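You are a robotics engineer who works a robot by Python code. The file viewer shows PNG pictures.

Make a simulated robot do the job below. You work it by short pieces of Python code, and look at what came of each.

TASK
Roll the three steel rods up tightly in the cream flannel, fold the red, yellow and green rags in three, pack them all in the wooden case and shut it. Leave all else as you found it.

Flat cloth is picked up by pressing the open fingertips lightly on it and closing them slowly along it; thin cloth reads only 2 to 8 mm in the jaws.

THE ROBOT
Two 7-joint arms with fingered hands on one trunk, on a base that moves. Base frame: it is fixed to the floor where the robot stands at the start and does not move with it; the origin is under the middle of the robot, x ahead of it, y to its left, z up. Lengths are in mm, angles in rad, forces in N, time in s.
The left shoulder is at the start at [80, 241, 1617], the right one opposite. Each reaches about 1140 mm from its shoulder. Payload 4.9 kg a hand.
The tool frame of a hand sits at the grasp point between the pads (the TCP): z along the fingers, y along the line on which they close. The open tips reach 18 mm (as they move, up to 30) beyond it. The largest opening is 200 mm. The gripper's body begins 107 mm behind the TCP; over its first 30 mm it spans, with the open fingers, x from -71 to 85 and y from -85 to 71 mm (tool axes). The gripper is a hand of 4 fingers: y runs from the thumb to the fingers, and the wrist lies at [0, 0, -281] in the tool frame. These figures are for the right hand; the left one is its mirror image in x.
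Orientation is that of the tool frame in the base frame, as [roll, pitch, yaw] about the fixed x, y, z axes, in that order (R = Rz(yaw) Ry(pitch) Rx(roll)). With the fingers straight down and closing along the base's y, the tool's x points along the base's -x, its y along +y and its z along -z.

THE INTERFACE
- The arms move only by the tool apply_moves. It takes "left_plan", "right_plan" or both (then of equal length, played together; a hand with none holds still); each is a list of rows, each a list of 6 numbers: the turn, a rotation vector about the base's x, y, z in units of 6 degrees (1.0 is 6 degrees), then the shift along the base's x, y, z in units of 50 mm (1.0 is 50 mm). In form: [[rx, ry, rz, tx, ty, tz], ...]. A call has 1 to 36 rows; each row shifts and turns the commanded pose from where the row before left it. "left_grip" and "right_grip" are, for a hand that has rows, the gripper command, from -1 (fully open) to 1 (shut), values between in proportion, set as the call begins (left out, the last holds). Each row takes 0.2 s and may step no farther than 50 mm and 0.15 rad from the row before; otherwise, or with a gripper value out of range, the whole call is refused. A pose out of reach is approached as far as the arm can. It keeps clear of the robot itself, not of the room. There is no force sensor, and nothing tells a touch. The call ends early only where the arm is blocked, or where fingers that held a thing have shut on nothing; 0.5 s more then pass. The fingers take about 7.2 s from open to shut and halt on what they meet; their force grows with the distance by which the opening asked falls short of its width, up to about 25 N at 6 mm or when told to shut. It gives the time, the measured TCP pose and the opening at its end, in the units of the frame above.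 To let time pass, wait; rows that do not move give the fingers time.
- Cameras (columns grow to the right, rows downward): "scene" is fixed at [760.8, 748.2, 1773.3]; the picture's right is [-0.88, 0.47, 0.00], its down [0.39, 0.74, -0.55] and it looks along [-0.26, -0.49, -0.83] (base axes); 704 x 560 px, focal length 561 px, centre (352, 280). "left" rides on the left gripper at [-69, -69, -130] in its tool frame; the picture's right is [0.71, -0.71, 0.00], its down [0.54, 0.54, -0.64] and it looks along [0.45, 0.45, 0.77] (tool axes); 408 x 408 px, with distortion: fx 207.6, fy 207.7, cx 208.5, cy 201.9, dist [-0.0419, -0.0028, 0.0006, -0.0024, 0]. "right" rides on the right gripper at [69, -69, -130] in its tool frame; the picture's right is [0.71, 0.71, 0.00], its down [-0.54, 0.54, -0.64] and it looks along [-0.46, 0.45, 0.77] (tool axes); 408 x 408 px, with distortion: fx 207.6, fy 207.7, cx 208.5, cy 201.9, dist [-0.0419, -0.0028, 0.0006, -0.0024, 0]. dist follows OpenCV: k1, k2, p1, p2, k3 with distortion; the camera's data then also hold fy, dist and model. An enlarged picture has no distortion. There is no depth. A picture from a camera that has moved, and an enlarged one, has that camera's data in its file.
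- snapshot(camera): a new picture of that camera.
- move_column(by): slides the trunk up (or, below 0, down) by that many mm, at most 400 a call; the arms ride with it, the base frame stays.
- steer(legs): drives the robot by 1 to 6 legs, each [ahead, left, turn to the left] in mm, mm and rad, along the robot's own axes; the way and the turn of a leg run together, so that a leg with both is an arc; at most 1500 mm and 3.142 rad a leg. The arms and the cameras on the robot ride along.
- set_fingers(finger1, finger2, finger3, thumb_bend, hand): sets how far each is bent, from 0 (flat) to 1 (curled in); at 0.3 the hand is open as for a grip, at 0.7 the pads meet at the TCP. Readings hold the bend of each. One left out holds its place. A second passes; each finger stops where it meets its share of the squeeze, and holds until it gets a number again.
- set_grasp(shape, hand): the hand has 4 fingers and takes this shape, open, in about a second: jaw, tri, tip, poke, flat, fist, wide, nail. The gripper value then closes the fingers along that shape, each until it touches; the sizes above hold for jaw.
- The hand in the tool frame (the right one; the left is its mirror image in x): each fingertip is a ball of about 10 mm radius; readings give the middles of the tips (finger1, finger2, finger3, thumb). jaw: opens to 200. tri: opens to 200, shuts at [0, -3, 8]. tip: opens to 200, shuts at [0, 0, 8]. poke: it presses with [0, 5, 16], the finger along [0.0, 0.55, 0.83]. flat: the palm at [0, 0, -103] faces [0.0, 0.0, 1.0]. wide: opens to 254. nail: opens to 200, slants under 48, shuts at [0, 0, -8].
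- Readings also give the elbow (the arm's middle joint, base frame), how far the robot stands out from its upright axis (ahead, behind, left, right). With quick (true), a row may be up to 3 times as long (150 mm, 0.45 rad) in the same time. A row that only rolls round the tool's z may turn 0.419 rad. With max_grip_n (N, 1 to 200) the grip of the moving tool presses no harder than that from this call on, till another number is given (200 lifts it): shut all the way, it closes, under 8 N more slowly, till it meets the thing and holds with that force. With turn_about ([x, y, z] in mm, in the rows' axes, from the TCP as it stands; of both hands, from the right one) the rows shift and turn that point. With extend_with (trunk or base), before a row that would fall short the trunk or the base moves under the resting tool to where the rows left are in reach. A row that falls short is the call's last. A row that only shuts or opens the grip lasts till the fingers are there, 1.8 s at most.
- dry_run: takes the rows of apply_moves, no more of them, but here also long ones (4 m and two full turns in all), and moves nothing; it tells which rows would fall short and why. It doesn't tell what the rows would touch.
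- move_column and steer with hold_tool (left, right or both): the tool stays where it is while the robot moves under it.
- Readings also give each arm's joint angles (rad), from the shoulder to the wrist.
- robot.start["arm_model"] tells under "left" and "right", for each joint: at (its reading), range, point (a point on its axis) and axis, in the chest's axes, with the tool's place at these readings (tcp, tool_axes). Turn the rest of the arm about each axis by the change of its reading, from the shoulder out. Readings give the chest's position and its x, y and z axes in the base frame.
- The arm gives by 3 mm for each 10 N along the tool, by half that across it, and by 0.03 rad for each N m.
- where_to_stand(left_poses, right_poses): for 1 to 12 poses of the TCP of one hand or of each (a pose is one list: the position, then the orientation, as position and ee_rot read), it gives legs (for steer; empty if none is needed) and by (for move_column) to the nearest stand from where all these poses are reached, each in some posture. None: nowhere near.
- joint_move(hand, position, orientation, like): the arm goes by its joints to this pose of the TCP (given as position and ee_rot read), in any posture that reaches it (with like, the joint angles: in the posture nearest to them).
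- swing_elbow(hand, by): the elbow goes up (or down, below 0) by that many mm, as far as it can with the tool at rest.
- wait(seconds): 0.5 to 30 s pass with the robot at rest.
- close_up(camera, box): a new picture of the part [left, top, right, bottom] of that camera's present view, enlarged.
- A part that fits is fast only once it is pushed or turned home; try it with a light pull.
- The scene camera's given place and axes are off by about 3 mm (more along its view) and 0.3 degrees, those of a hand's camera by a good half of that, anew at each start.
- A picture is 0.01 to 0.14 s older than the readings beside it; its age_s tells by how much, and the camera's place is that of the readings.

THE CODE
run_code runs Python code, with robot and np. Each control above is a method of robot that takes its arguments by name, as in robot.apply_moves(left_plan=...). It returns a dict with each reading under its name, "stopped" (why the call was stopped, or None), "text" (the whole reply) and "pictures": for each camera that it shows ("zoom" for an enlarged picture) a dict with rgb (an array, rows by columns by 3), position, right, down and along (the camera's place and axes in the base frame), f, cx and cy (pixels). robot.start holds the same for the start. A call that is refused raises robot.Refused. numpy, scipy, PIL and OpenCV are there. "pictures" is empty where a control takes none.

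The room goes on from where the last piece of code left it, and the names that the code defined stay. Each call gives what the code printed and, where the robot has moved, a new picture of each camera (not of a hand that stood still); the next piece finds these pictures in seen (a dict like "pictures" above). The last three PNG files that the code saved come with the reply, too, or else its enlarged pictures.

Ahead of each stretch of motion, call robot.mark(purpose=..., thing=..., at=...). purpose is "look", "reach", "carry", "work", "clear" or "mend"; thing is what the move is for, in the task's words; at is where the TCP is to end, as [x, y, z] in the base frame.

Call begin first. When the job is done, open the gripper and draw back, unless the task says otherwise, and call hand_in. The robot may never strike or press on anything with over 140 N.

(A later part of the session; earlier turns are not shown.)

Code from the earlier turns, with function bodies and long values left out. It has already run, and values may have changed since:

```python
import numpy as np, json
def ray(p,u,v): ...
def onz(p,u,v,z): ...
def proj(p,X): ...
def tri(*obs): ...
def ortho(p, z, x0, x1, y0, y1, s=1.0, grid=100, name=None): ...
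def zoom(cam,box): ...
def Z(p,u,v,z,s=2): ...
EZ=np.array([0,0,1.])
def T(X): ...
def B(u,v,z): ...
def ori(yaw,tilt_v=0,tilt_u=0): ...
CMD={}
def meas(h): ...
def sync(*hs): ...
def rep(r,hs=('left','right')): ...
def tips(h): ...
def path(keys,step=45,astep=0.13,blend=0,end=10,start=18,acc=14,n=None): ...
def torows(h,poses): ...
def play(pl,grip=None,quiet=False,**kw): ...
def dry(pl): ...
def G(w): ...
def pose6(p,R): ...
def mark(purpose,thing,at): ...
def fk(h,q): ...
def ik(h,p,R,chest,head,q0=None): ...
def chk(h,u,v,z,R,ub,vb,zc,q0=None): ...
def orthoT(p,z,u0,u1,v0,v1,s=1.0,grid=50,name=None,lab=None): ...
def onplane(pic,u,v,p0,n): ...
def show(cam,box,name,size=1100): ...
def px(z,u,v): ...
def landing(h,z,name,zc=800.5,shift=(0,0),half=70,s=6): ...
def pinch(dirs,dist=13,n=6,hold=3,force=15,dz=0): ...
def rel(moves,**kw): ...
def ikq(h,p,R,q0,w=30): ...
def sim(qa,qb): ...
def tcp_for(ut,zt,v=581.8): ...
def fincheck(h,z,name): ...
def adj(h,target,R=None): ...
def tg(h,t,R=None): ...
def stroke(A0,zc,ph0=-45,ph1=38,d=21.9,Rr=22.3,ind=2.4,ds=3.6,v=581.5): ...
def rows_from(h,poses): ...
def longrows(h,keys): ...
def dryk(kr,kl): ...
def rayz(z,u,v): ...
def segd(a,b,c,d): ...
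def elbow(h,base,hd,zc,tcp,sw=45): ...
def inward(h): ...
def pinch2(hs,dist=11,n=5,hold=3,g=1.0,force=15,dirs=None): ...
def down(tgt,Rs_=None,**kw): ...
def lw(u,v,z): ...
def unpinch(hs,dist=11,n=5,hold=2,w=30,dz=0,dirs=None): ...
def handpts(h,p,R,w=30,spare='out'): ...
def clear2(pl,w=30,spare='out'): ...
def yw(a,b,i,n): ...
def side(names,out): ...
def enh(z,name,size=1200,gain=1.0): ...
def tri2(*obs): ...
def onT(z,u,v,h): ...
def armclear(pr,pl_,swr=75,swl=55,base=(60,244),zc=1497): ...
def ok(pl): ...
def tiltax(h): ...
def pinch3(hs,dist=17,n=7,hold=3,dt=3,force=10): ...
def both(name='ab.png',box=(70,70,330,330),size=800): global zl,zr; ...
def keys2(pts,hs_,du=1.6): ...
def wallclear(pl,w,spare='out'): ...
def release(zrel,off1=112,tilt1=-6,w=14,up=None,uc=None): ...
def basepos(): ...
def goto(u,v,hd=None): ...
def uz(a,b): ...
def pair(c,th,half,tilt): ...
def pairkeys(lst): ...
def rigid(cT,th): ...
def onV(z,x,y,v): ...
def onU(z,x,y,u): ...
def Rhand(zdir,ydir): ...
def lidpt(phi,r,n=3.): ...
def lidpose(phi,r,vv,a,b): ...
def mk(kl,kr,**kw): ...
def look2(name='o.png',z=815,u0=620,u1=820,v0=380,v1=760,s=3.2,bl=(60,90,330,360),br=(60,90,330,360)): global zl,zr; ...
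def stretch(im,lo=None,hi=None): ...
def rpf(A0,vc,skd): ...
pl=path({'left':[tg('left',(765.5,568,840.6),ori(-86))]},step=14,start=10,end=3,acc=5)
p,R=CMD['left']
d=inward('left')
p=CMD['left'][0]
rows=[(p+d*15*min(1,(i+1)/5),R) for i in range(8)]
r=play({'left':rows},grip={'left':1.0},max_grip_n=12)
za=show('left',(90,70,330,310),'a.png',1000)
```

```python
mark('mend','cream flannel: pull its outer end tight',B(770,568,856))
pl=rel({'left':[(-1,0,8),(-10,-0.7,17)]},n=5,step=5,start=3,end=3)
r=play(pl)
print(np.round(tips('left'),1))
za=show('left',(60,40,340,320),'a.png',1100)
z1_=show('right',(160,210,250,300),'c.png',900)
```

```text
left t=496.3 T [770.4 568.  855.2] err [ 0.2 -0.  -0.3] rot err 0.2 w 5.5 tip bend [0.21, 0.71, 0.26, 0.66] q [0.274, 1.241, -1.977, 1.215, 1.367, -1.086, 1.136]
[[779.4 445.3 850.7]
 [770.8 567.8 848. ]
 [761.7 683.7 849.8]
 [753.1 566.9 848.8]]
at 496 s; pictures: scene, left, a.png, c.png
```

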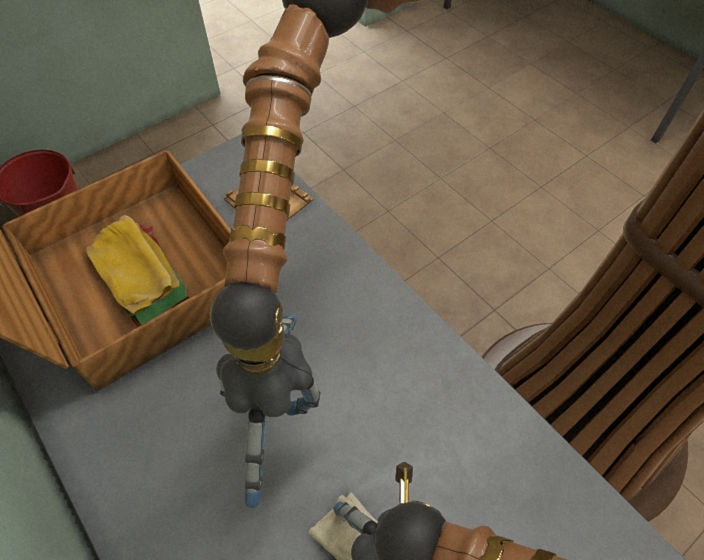

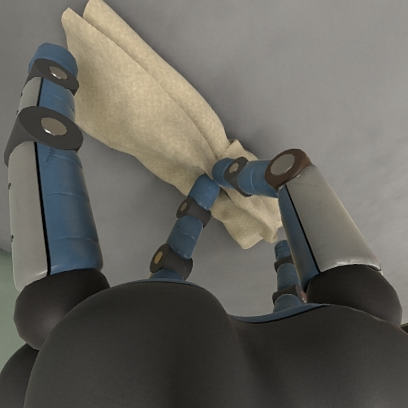

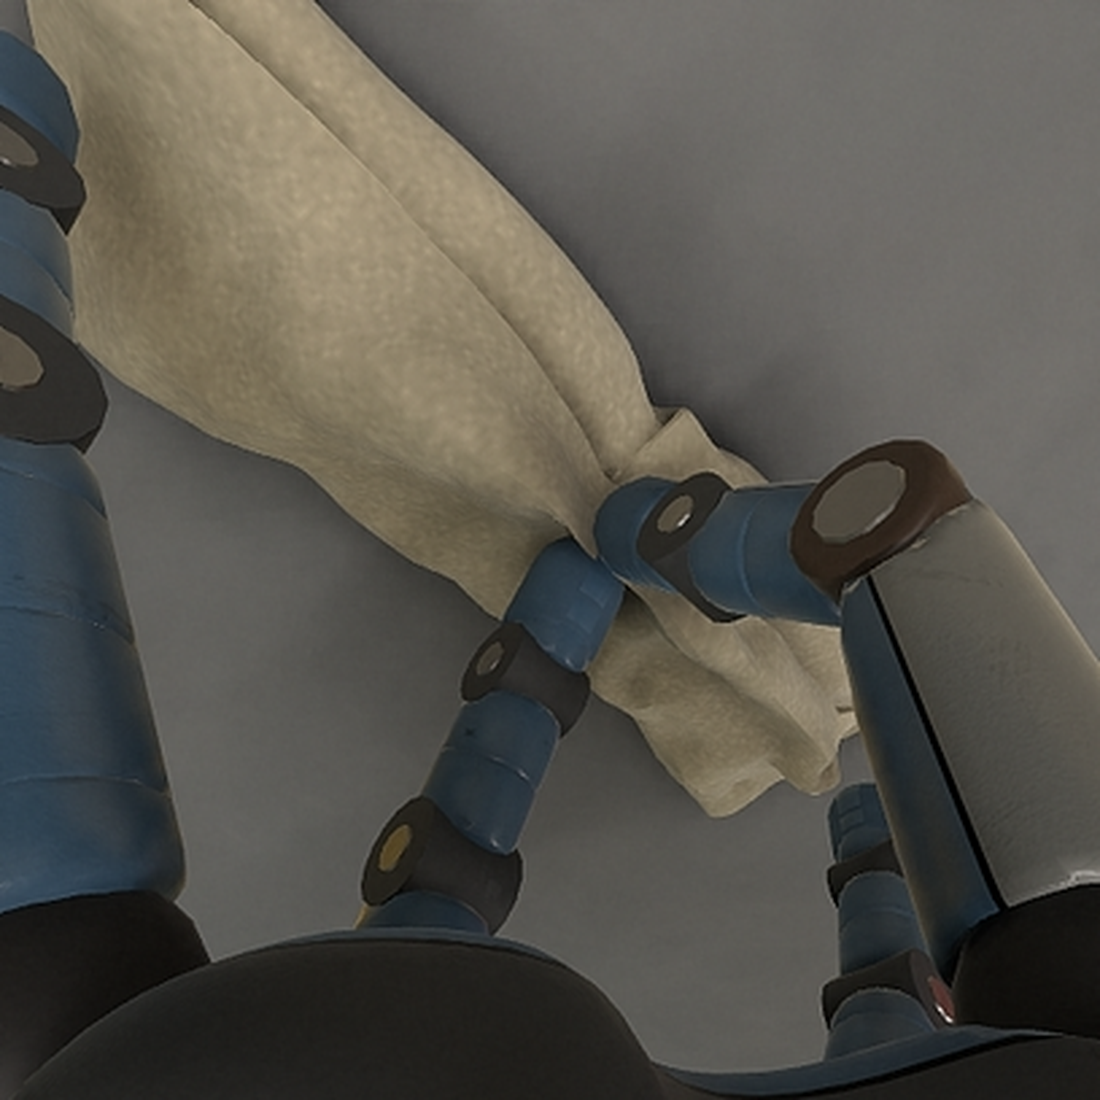

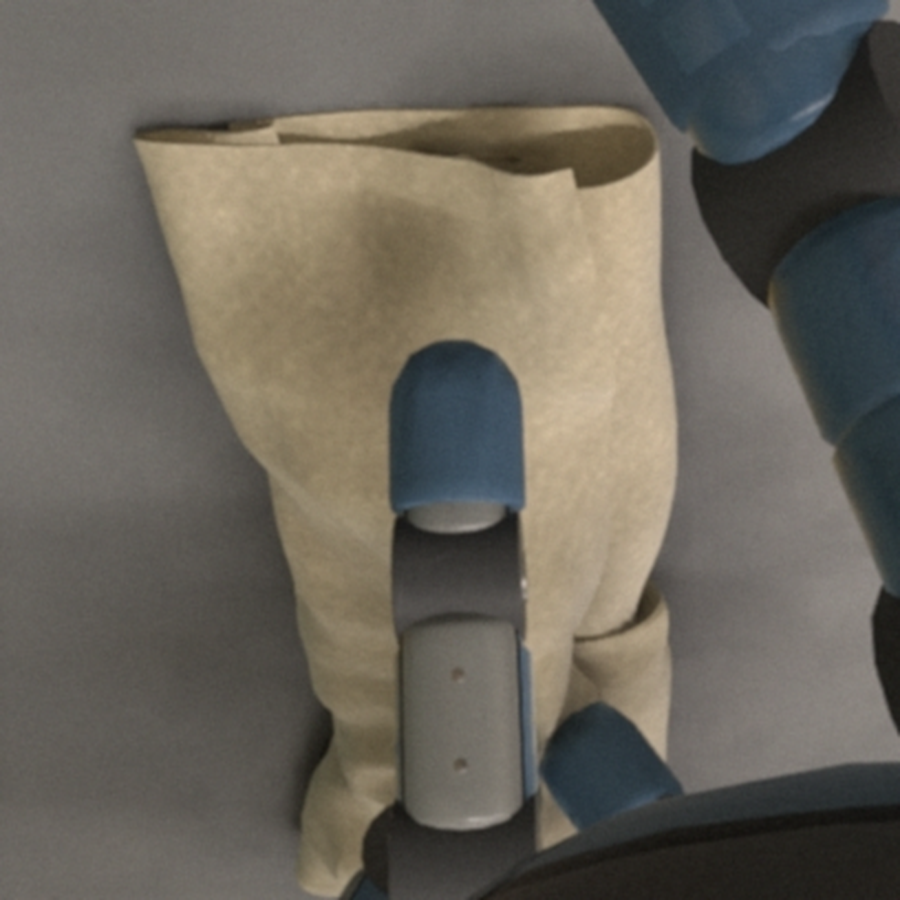

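```python
mark('mend','cream flannel: pull its outer end tight',B(725,565,854))
pl=rel({'left':[(-45,-3,-1)]},step=8,start=4,end=3,acc=3)
r=play(pl)
print(np.round(tips('left'),1))
za=show('left',(40,20,360,340),'a.png',1100)
z1_=show('right',(160,210,250,300),'c.png',900)
stretch(orthoT(za,818,680,860,420,720,s=4,grid=10)).save('b.png')
```

```text
left t=498.2 T [725.1 565.2 854. ] err [-0.1  0.1 -0.5] rot err 0.2 w 5.5 tip bend [0.22, 0.71, 0.26, 0.66] q [0.323, 1.25, -2.021, 1.372, 1.302, -1.084, 1.269]
[[734.2 442.4 849.5]
 [725.6 565.  846.8]
 [716.4 680.9 848.6]
 [707.9 564.1 847.6]]
at 498 s; pictures: scene, left, a.png, c.png, b.png
```

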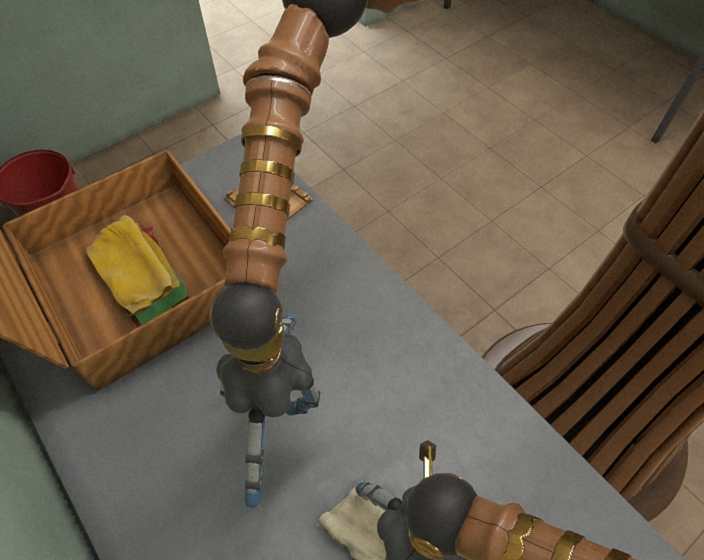

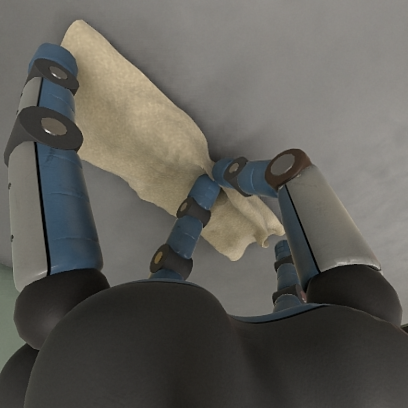

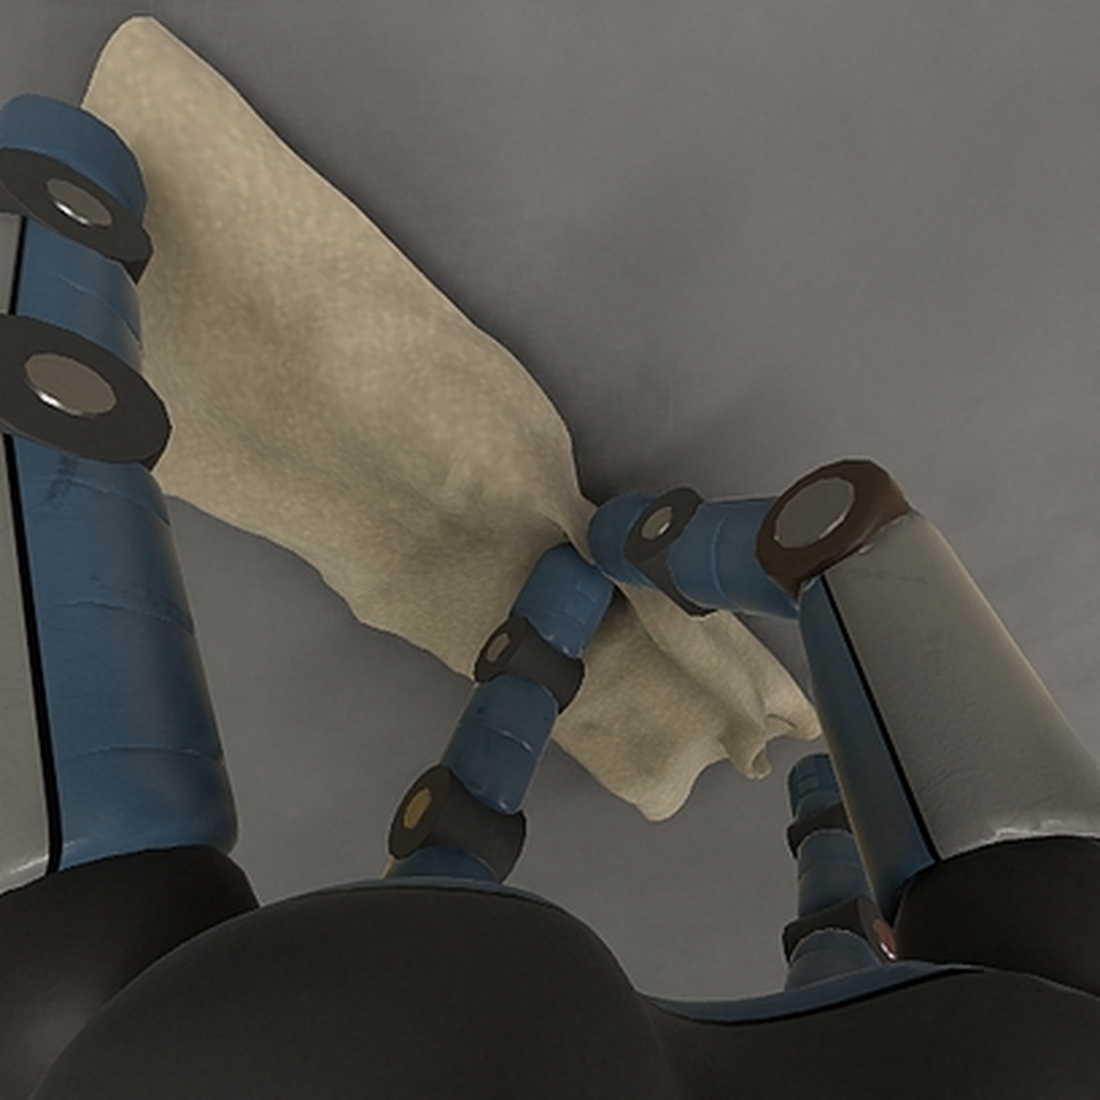

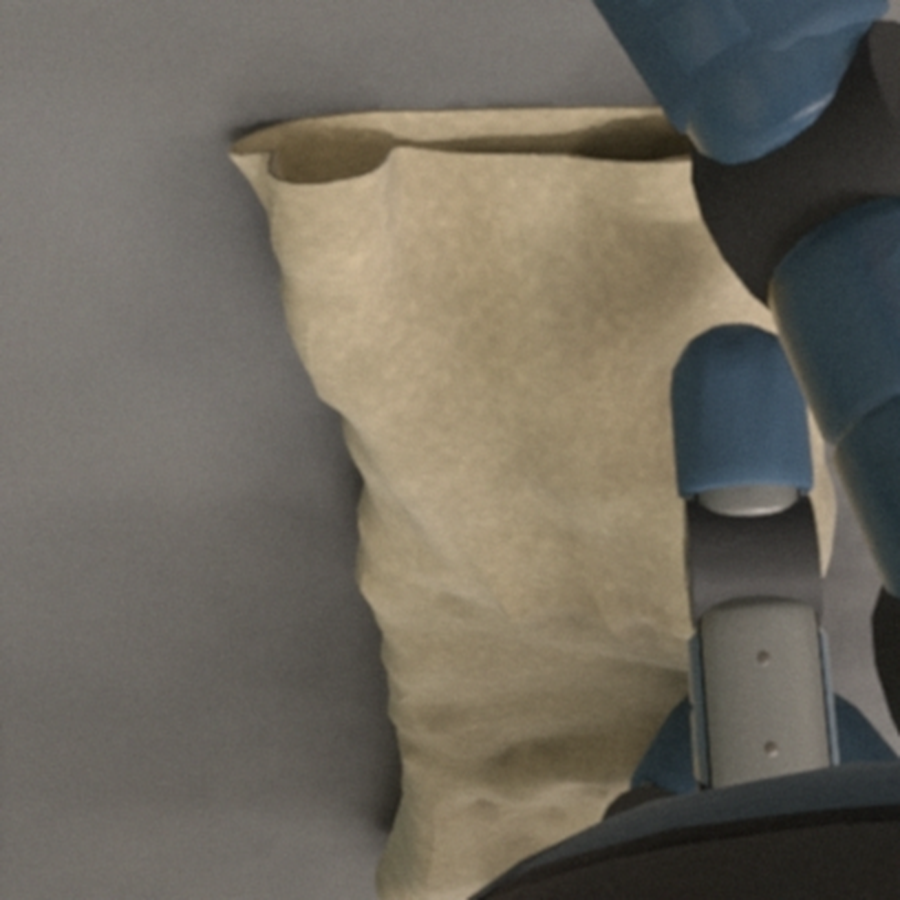

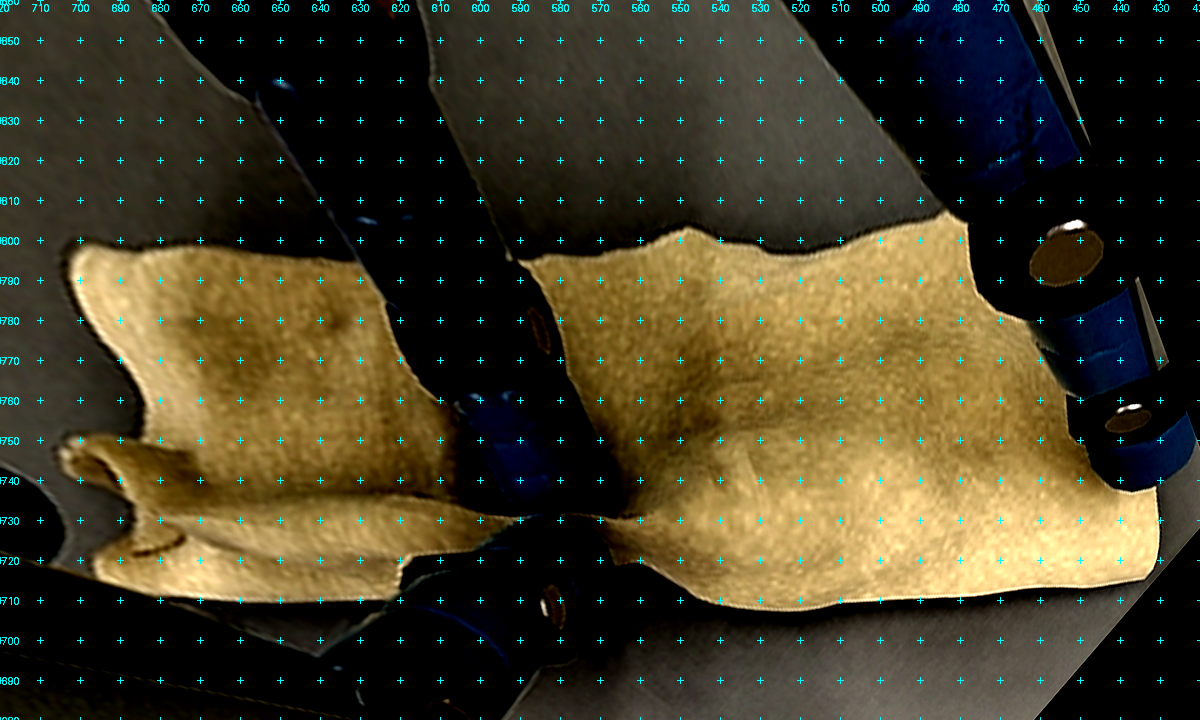

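```python
z2_=show('scene',(310,470,410,560),'a.png',1100)
zb=show('left',(190,150,300,275),'b.png',1100)
zc=show('left',(50,10,220,180),'c.png',1100)
for zz,nm in ((z1_,'right'),):
    for px in [(232,152),(330,405),(360,520),(380,650),(403,780),(835,500)]:
        print(px,np.round(onT(zz,px[0]/zz['k'],px[1]/zz['k'],813),1) if 'k' in zz else None)
```

```text
(232, 152) [837.4 407.6 813. ]
(330, 405) [832.8 435.3 813. ]
(360, 520) [831.7 448.8 813. ]
(380, 650) [831.6 465.  813. ]
(403, 780) [831.2 482.1 813. ]
(835, 500) [793.4 446.1 813. ]
at 498 s; pictures: a.png, b.png, c.png
```

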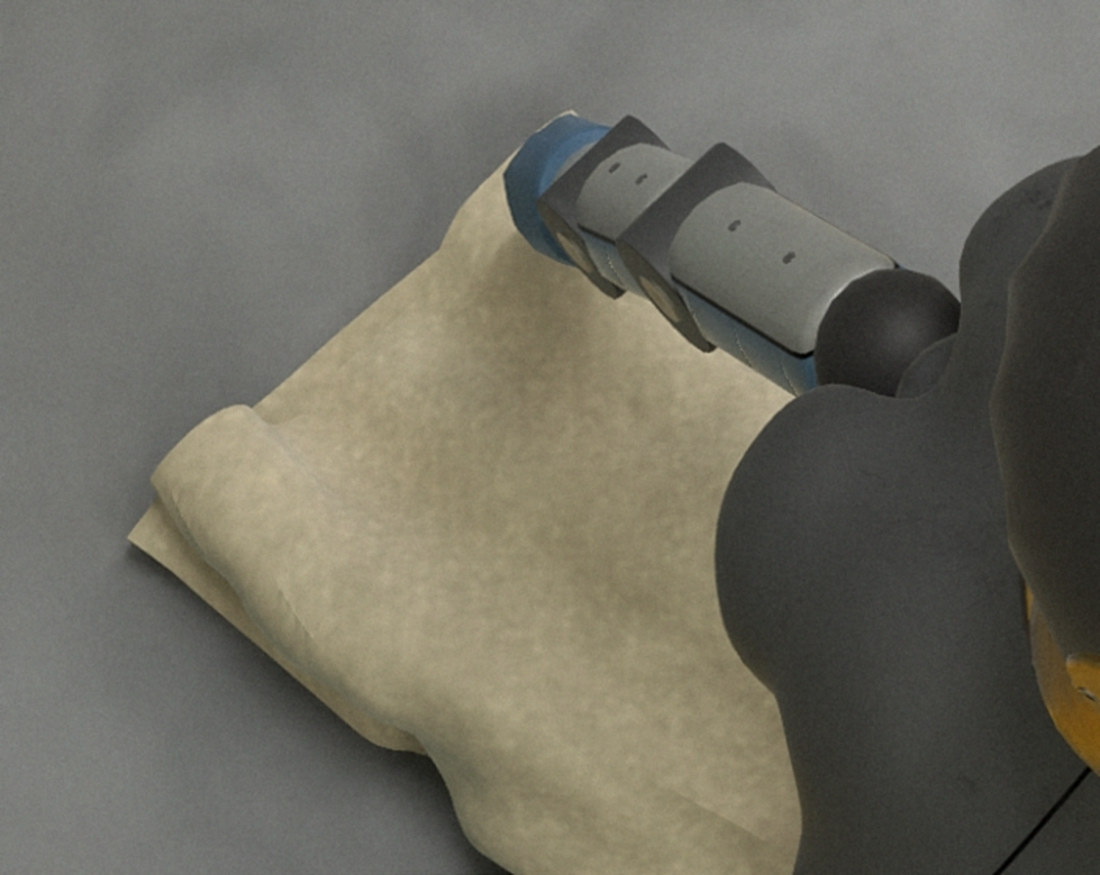

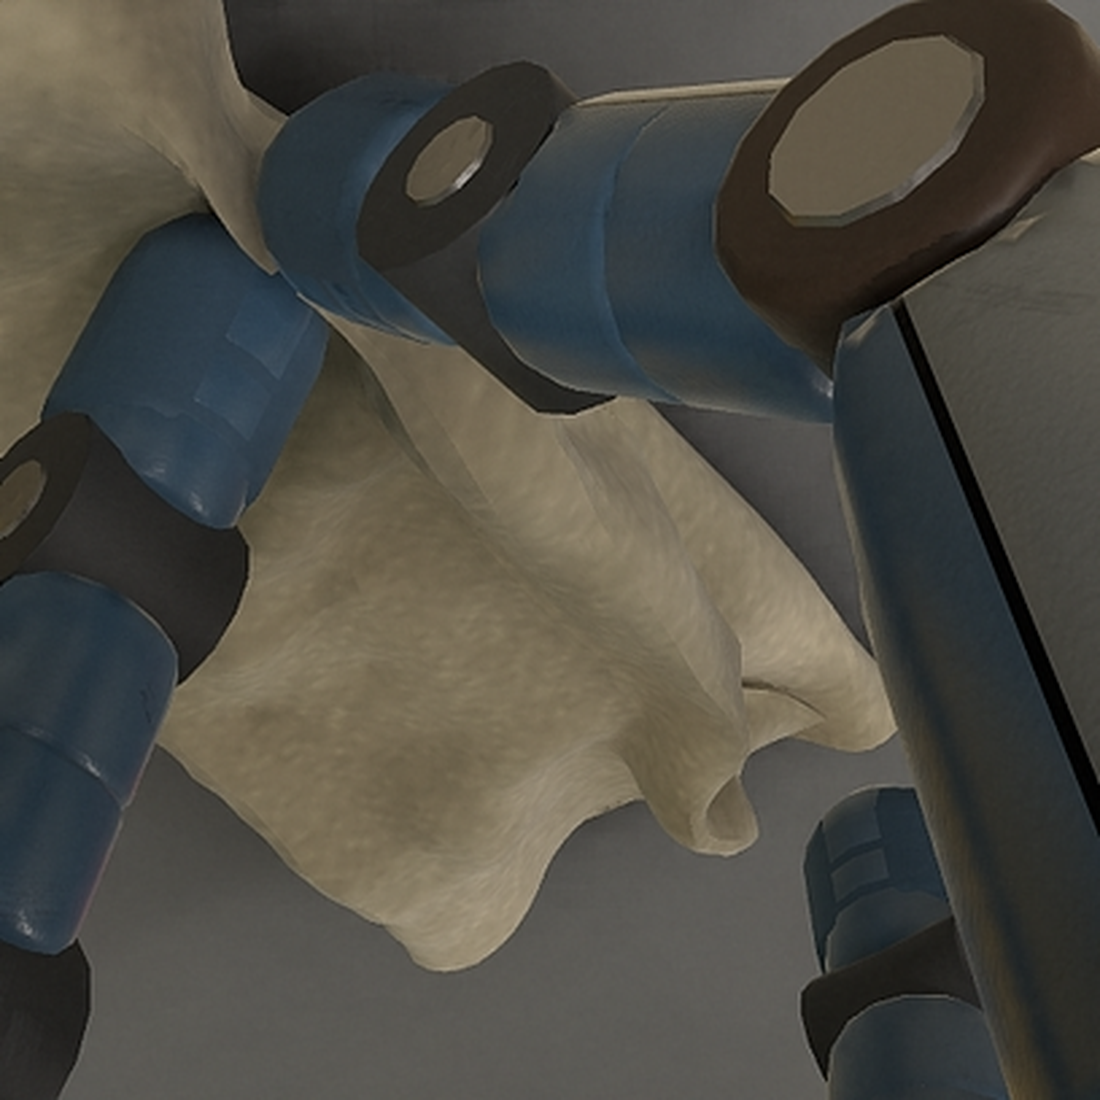

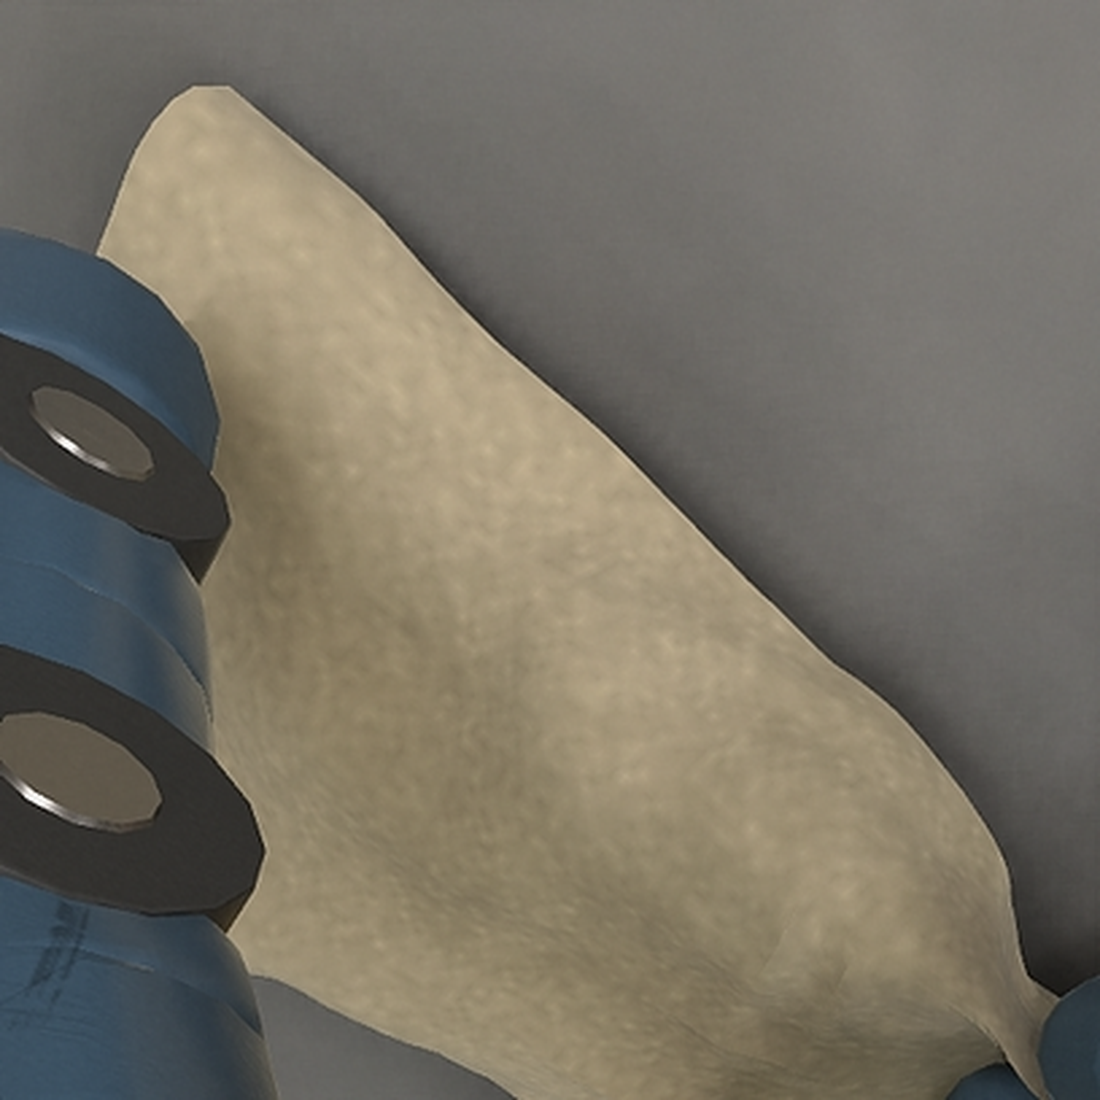

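```python
Rp=ori(-88)
def pp(u,z,v=567): return tg('left',(u+8.4,v,z+7),Rp)
pl=path({'left':[pp(740,868),pp(780,884),pp(825,874),pp(858,848),pp(866,836)]},blend=8,step=16,start=6,end=6,acc=5)
print(len(pl['left']),ok(pl))
mark('mend','cream flannel: open its outer end',pl['left'][-1][0])
r=play(pl)
za=show('left',(60,0,408,300),'a.png',1200)
z1_=show('right',(130,200,250,300),'c.png',1000)
stretch(orthoT(za,816,680,900,420,720,s=4,grid=10)).save('b.png')
```

```text
13 True
left t=502.0 T [874.3 567.5 842. ] err [ 0.1  0.8 -0.8] rot err 0.3 w 5.5 tip bend [0.22, 0.71, 0.26, 0.66] q [0.01, 1.168, -1.817, 0.579, 1.534, -1.101, 0.672]
at 502 s; pictures: scene, left, a.png, c.png, b.png
```

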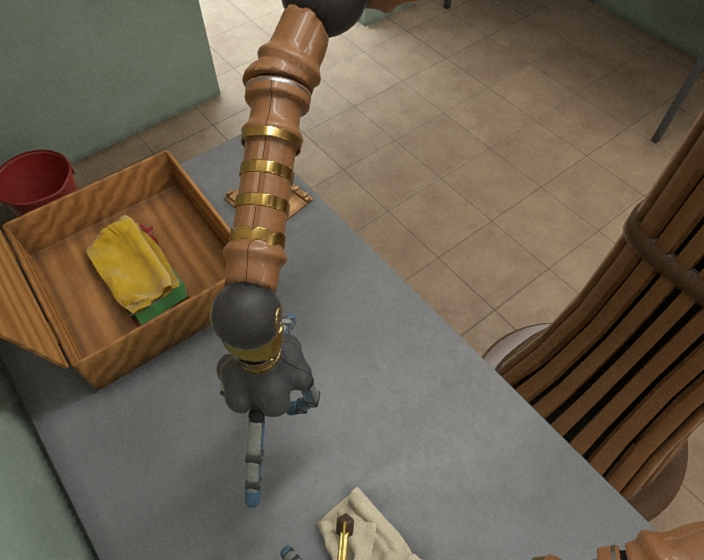

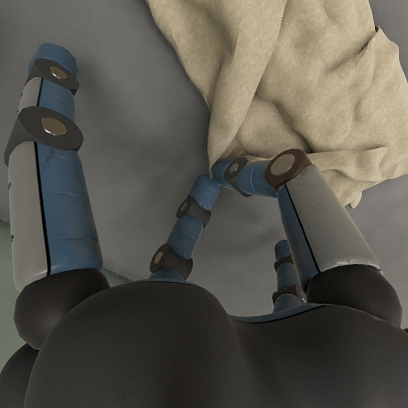

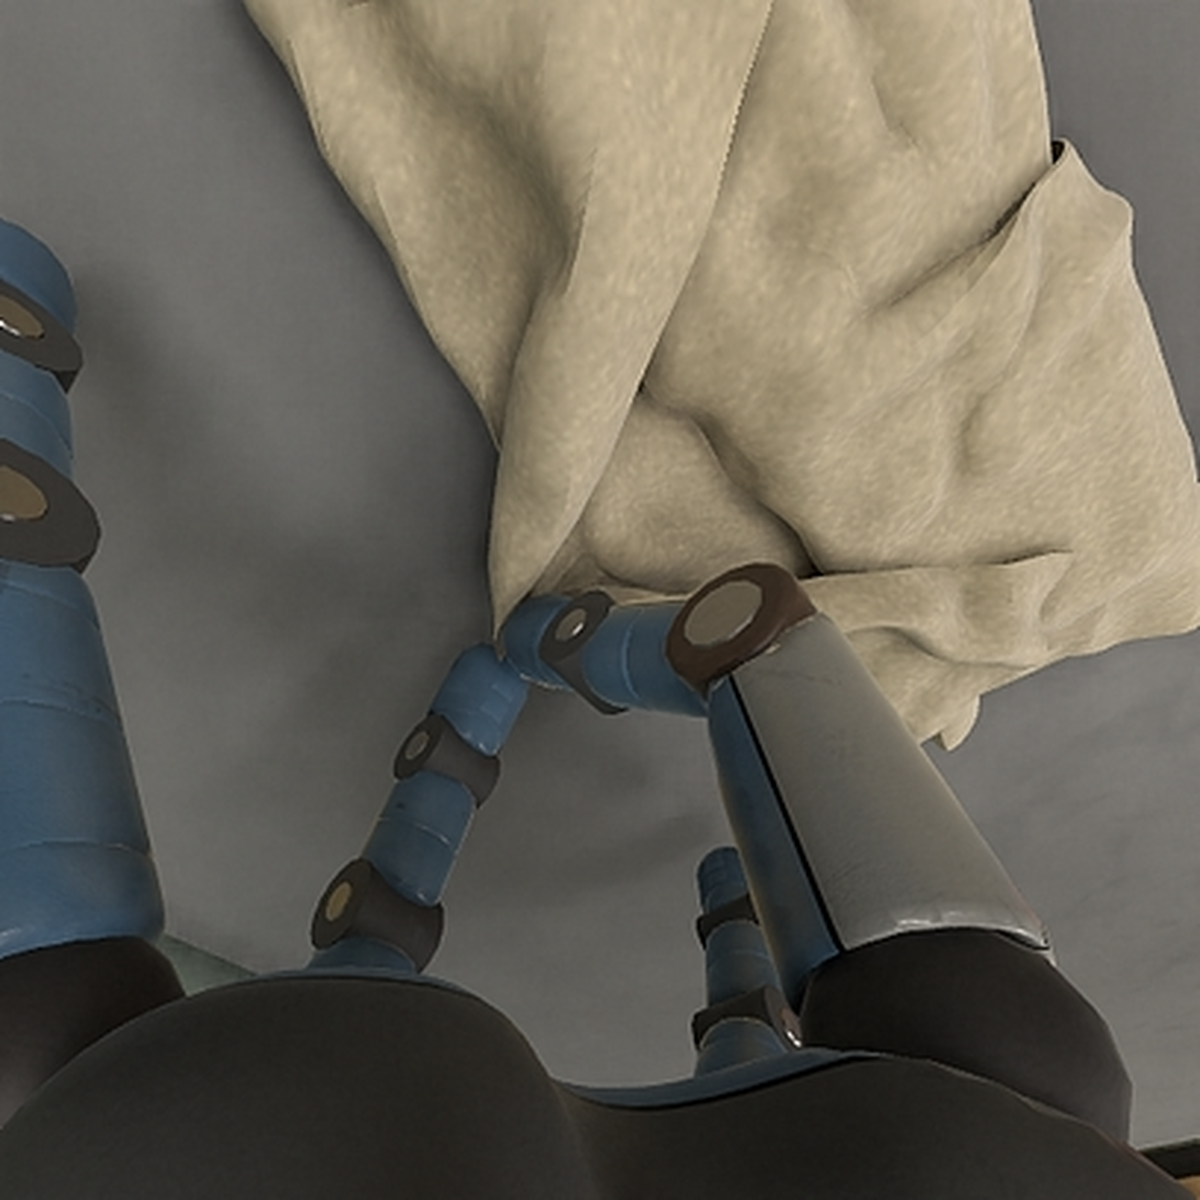

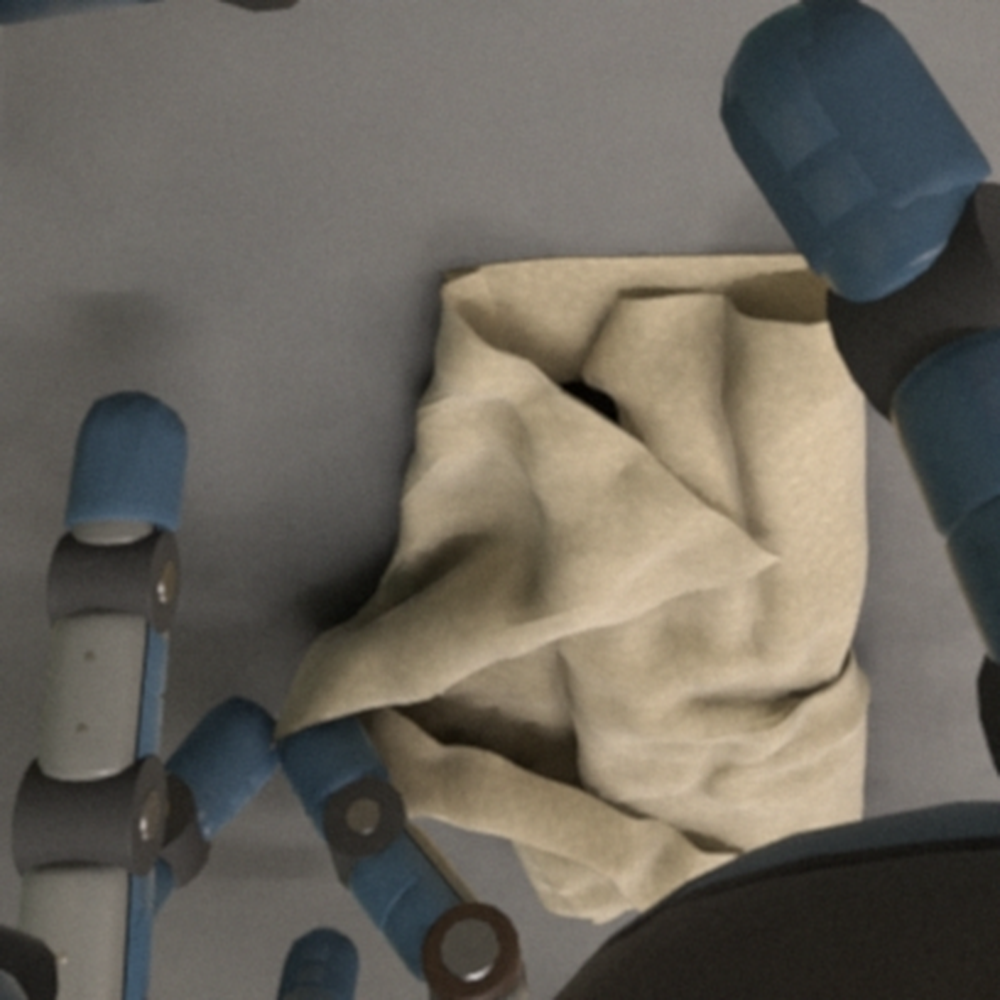

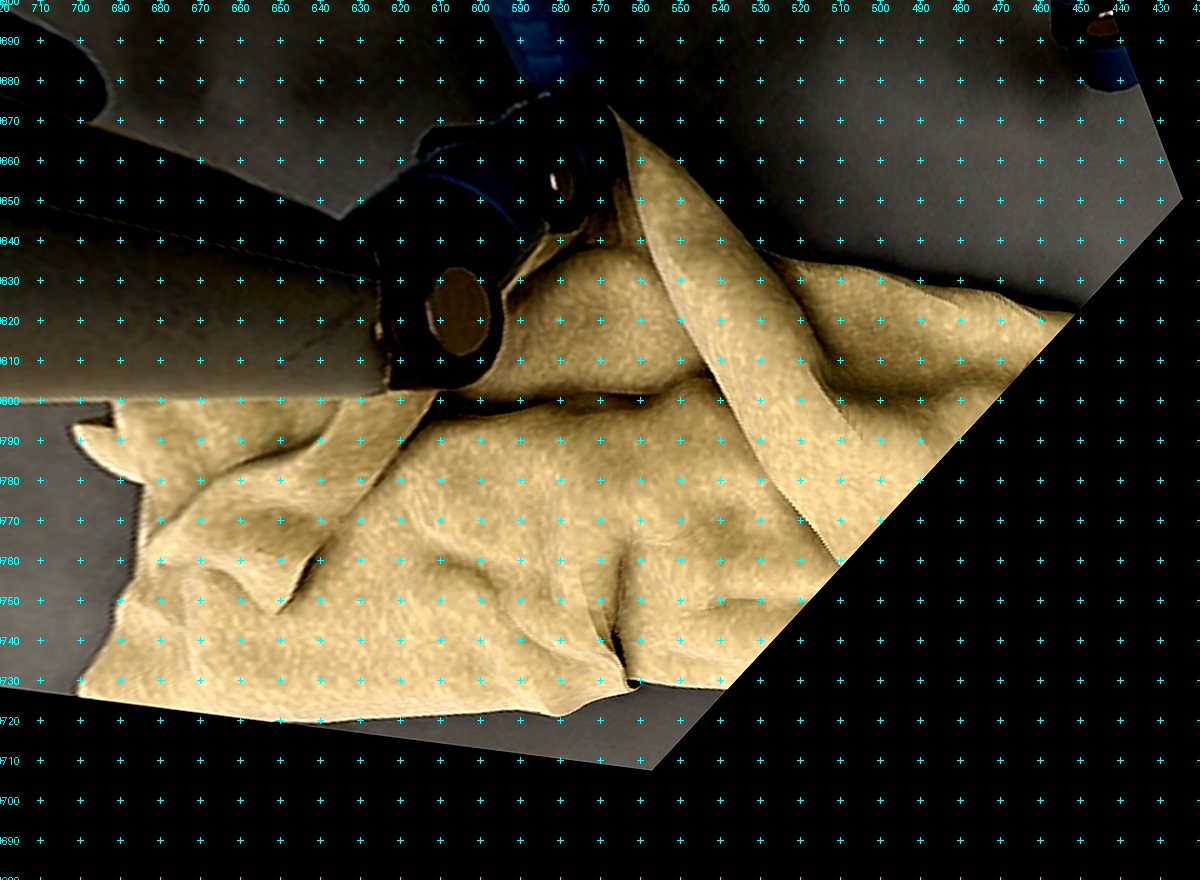

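```python
zq=show('right',(175,225,235,275),'a.png',1100)
stretch(orthoT(z1_,818,690,890,400,720,s=4,grid=10)).save('b.png')
z2_=show('scene',(305,475,425,560),'c.png',1200)
```

```text
at 502 s; pictures: a.png, b.png, c.png
```

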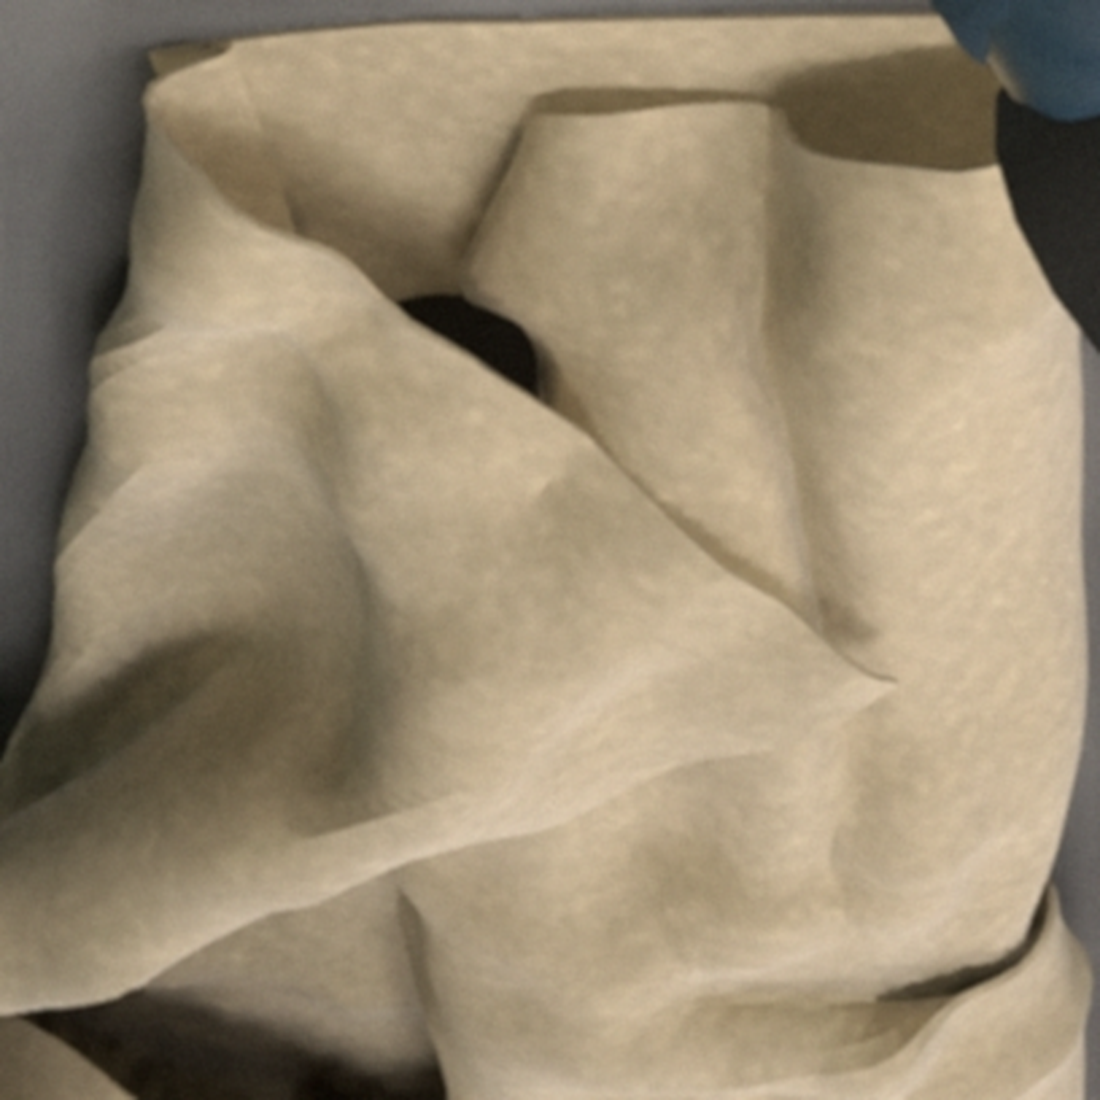

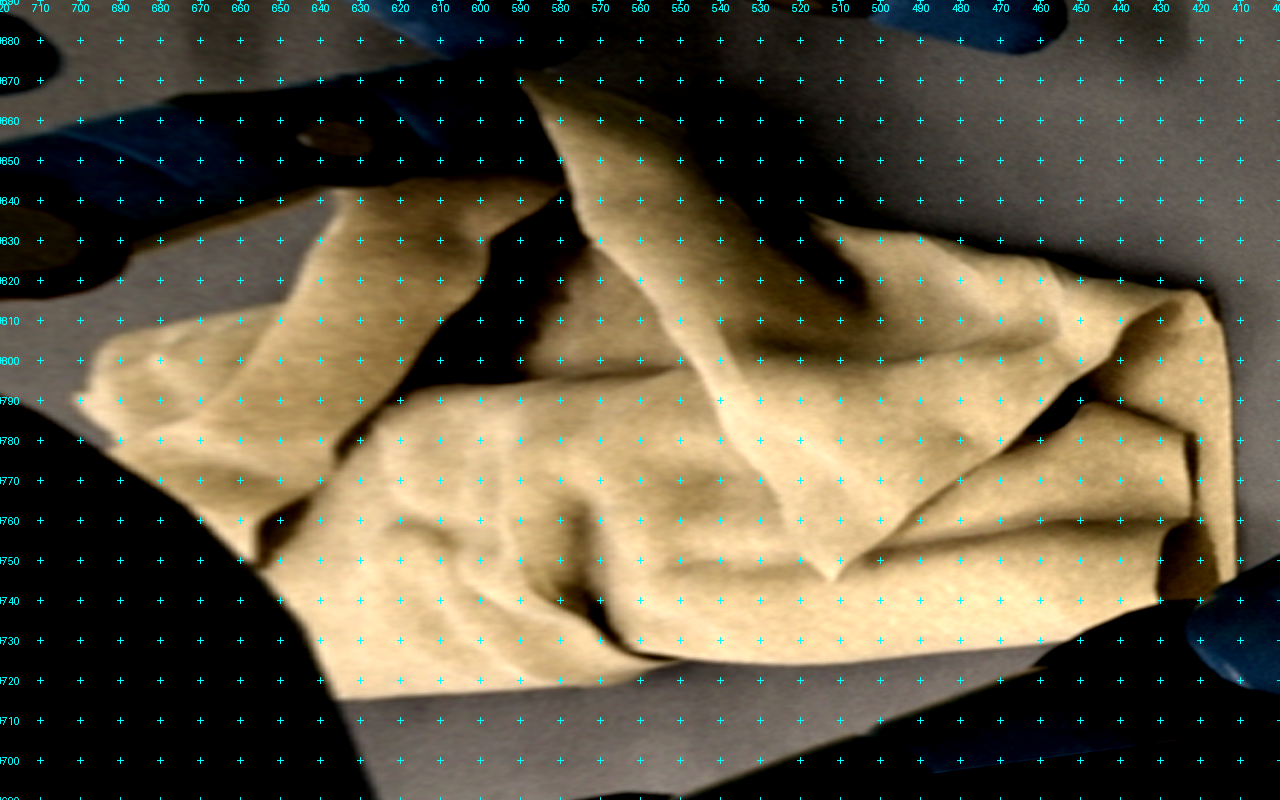

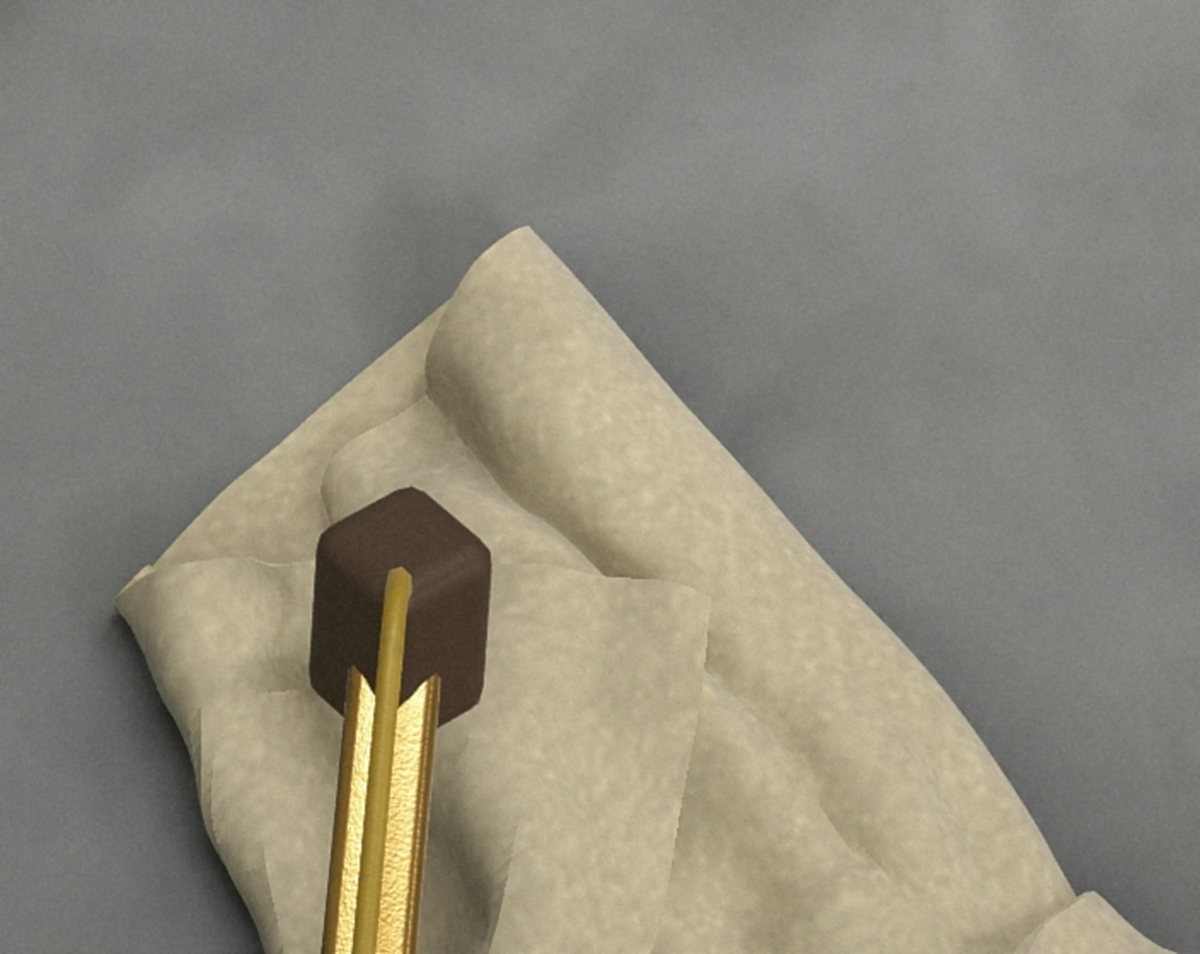

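```python
print(np.round(onT(zq,440,295,802.5),1))
pl=path({'left':[pp(868,862),pp(845,889),pp(798,904),pp(754,893),pp(724,864),pp(713,842)]},blend=6,step=14,start=6,end=4,acc=5)
print(len(pl['left']),ok(pl))
mark('mend','cream flannel: lay its outer end over, taut',pl['left'][-1][0])
r=play(pl)
za=show('left',(40,20,360,340),'a.png',1100)
z1_=show('right',(150,200,260,300),'c.png',1000)
stretch(orthoT(za,818,680,860,420,720,s=4,grid=10)).save('b.png')
```

```text
[792.3 467.1 802.5]
18 True
left t=506.7 T [721.5 567.4 847.8] err [ 0.3  0.6 -1. ] rot err 0.3 w 5.5 tip bend [0.22, 0.71, 0.26, 0.66] q [0.323, 1.25, -2.037, 1.368, 1.314, -1.068, 1.229]
at 507 s; pictures: scene, left, a.png, c.png, b.png
```

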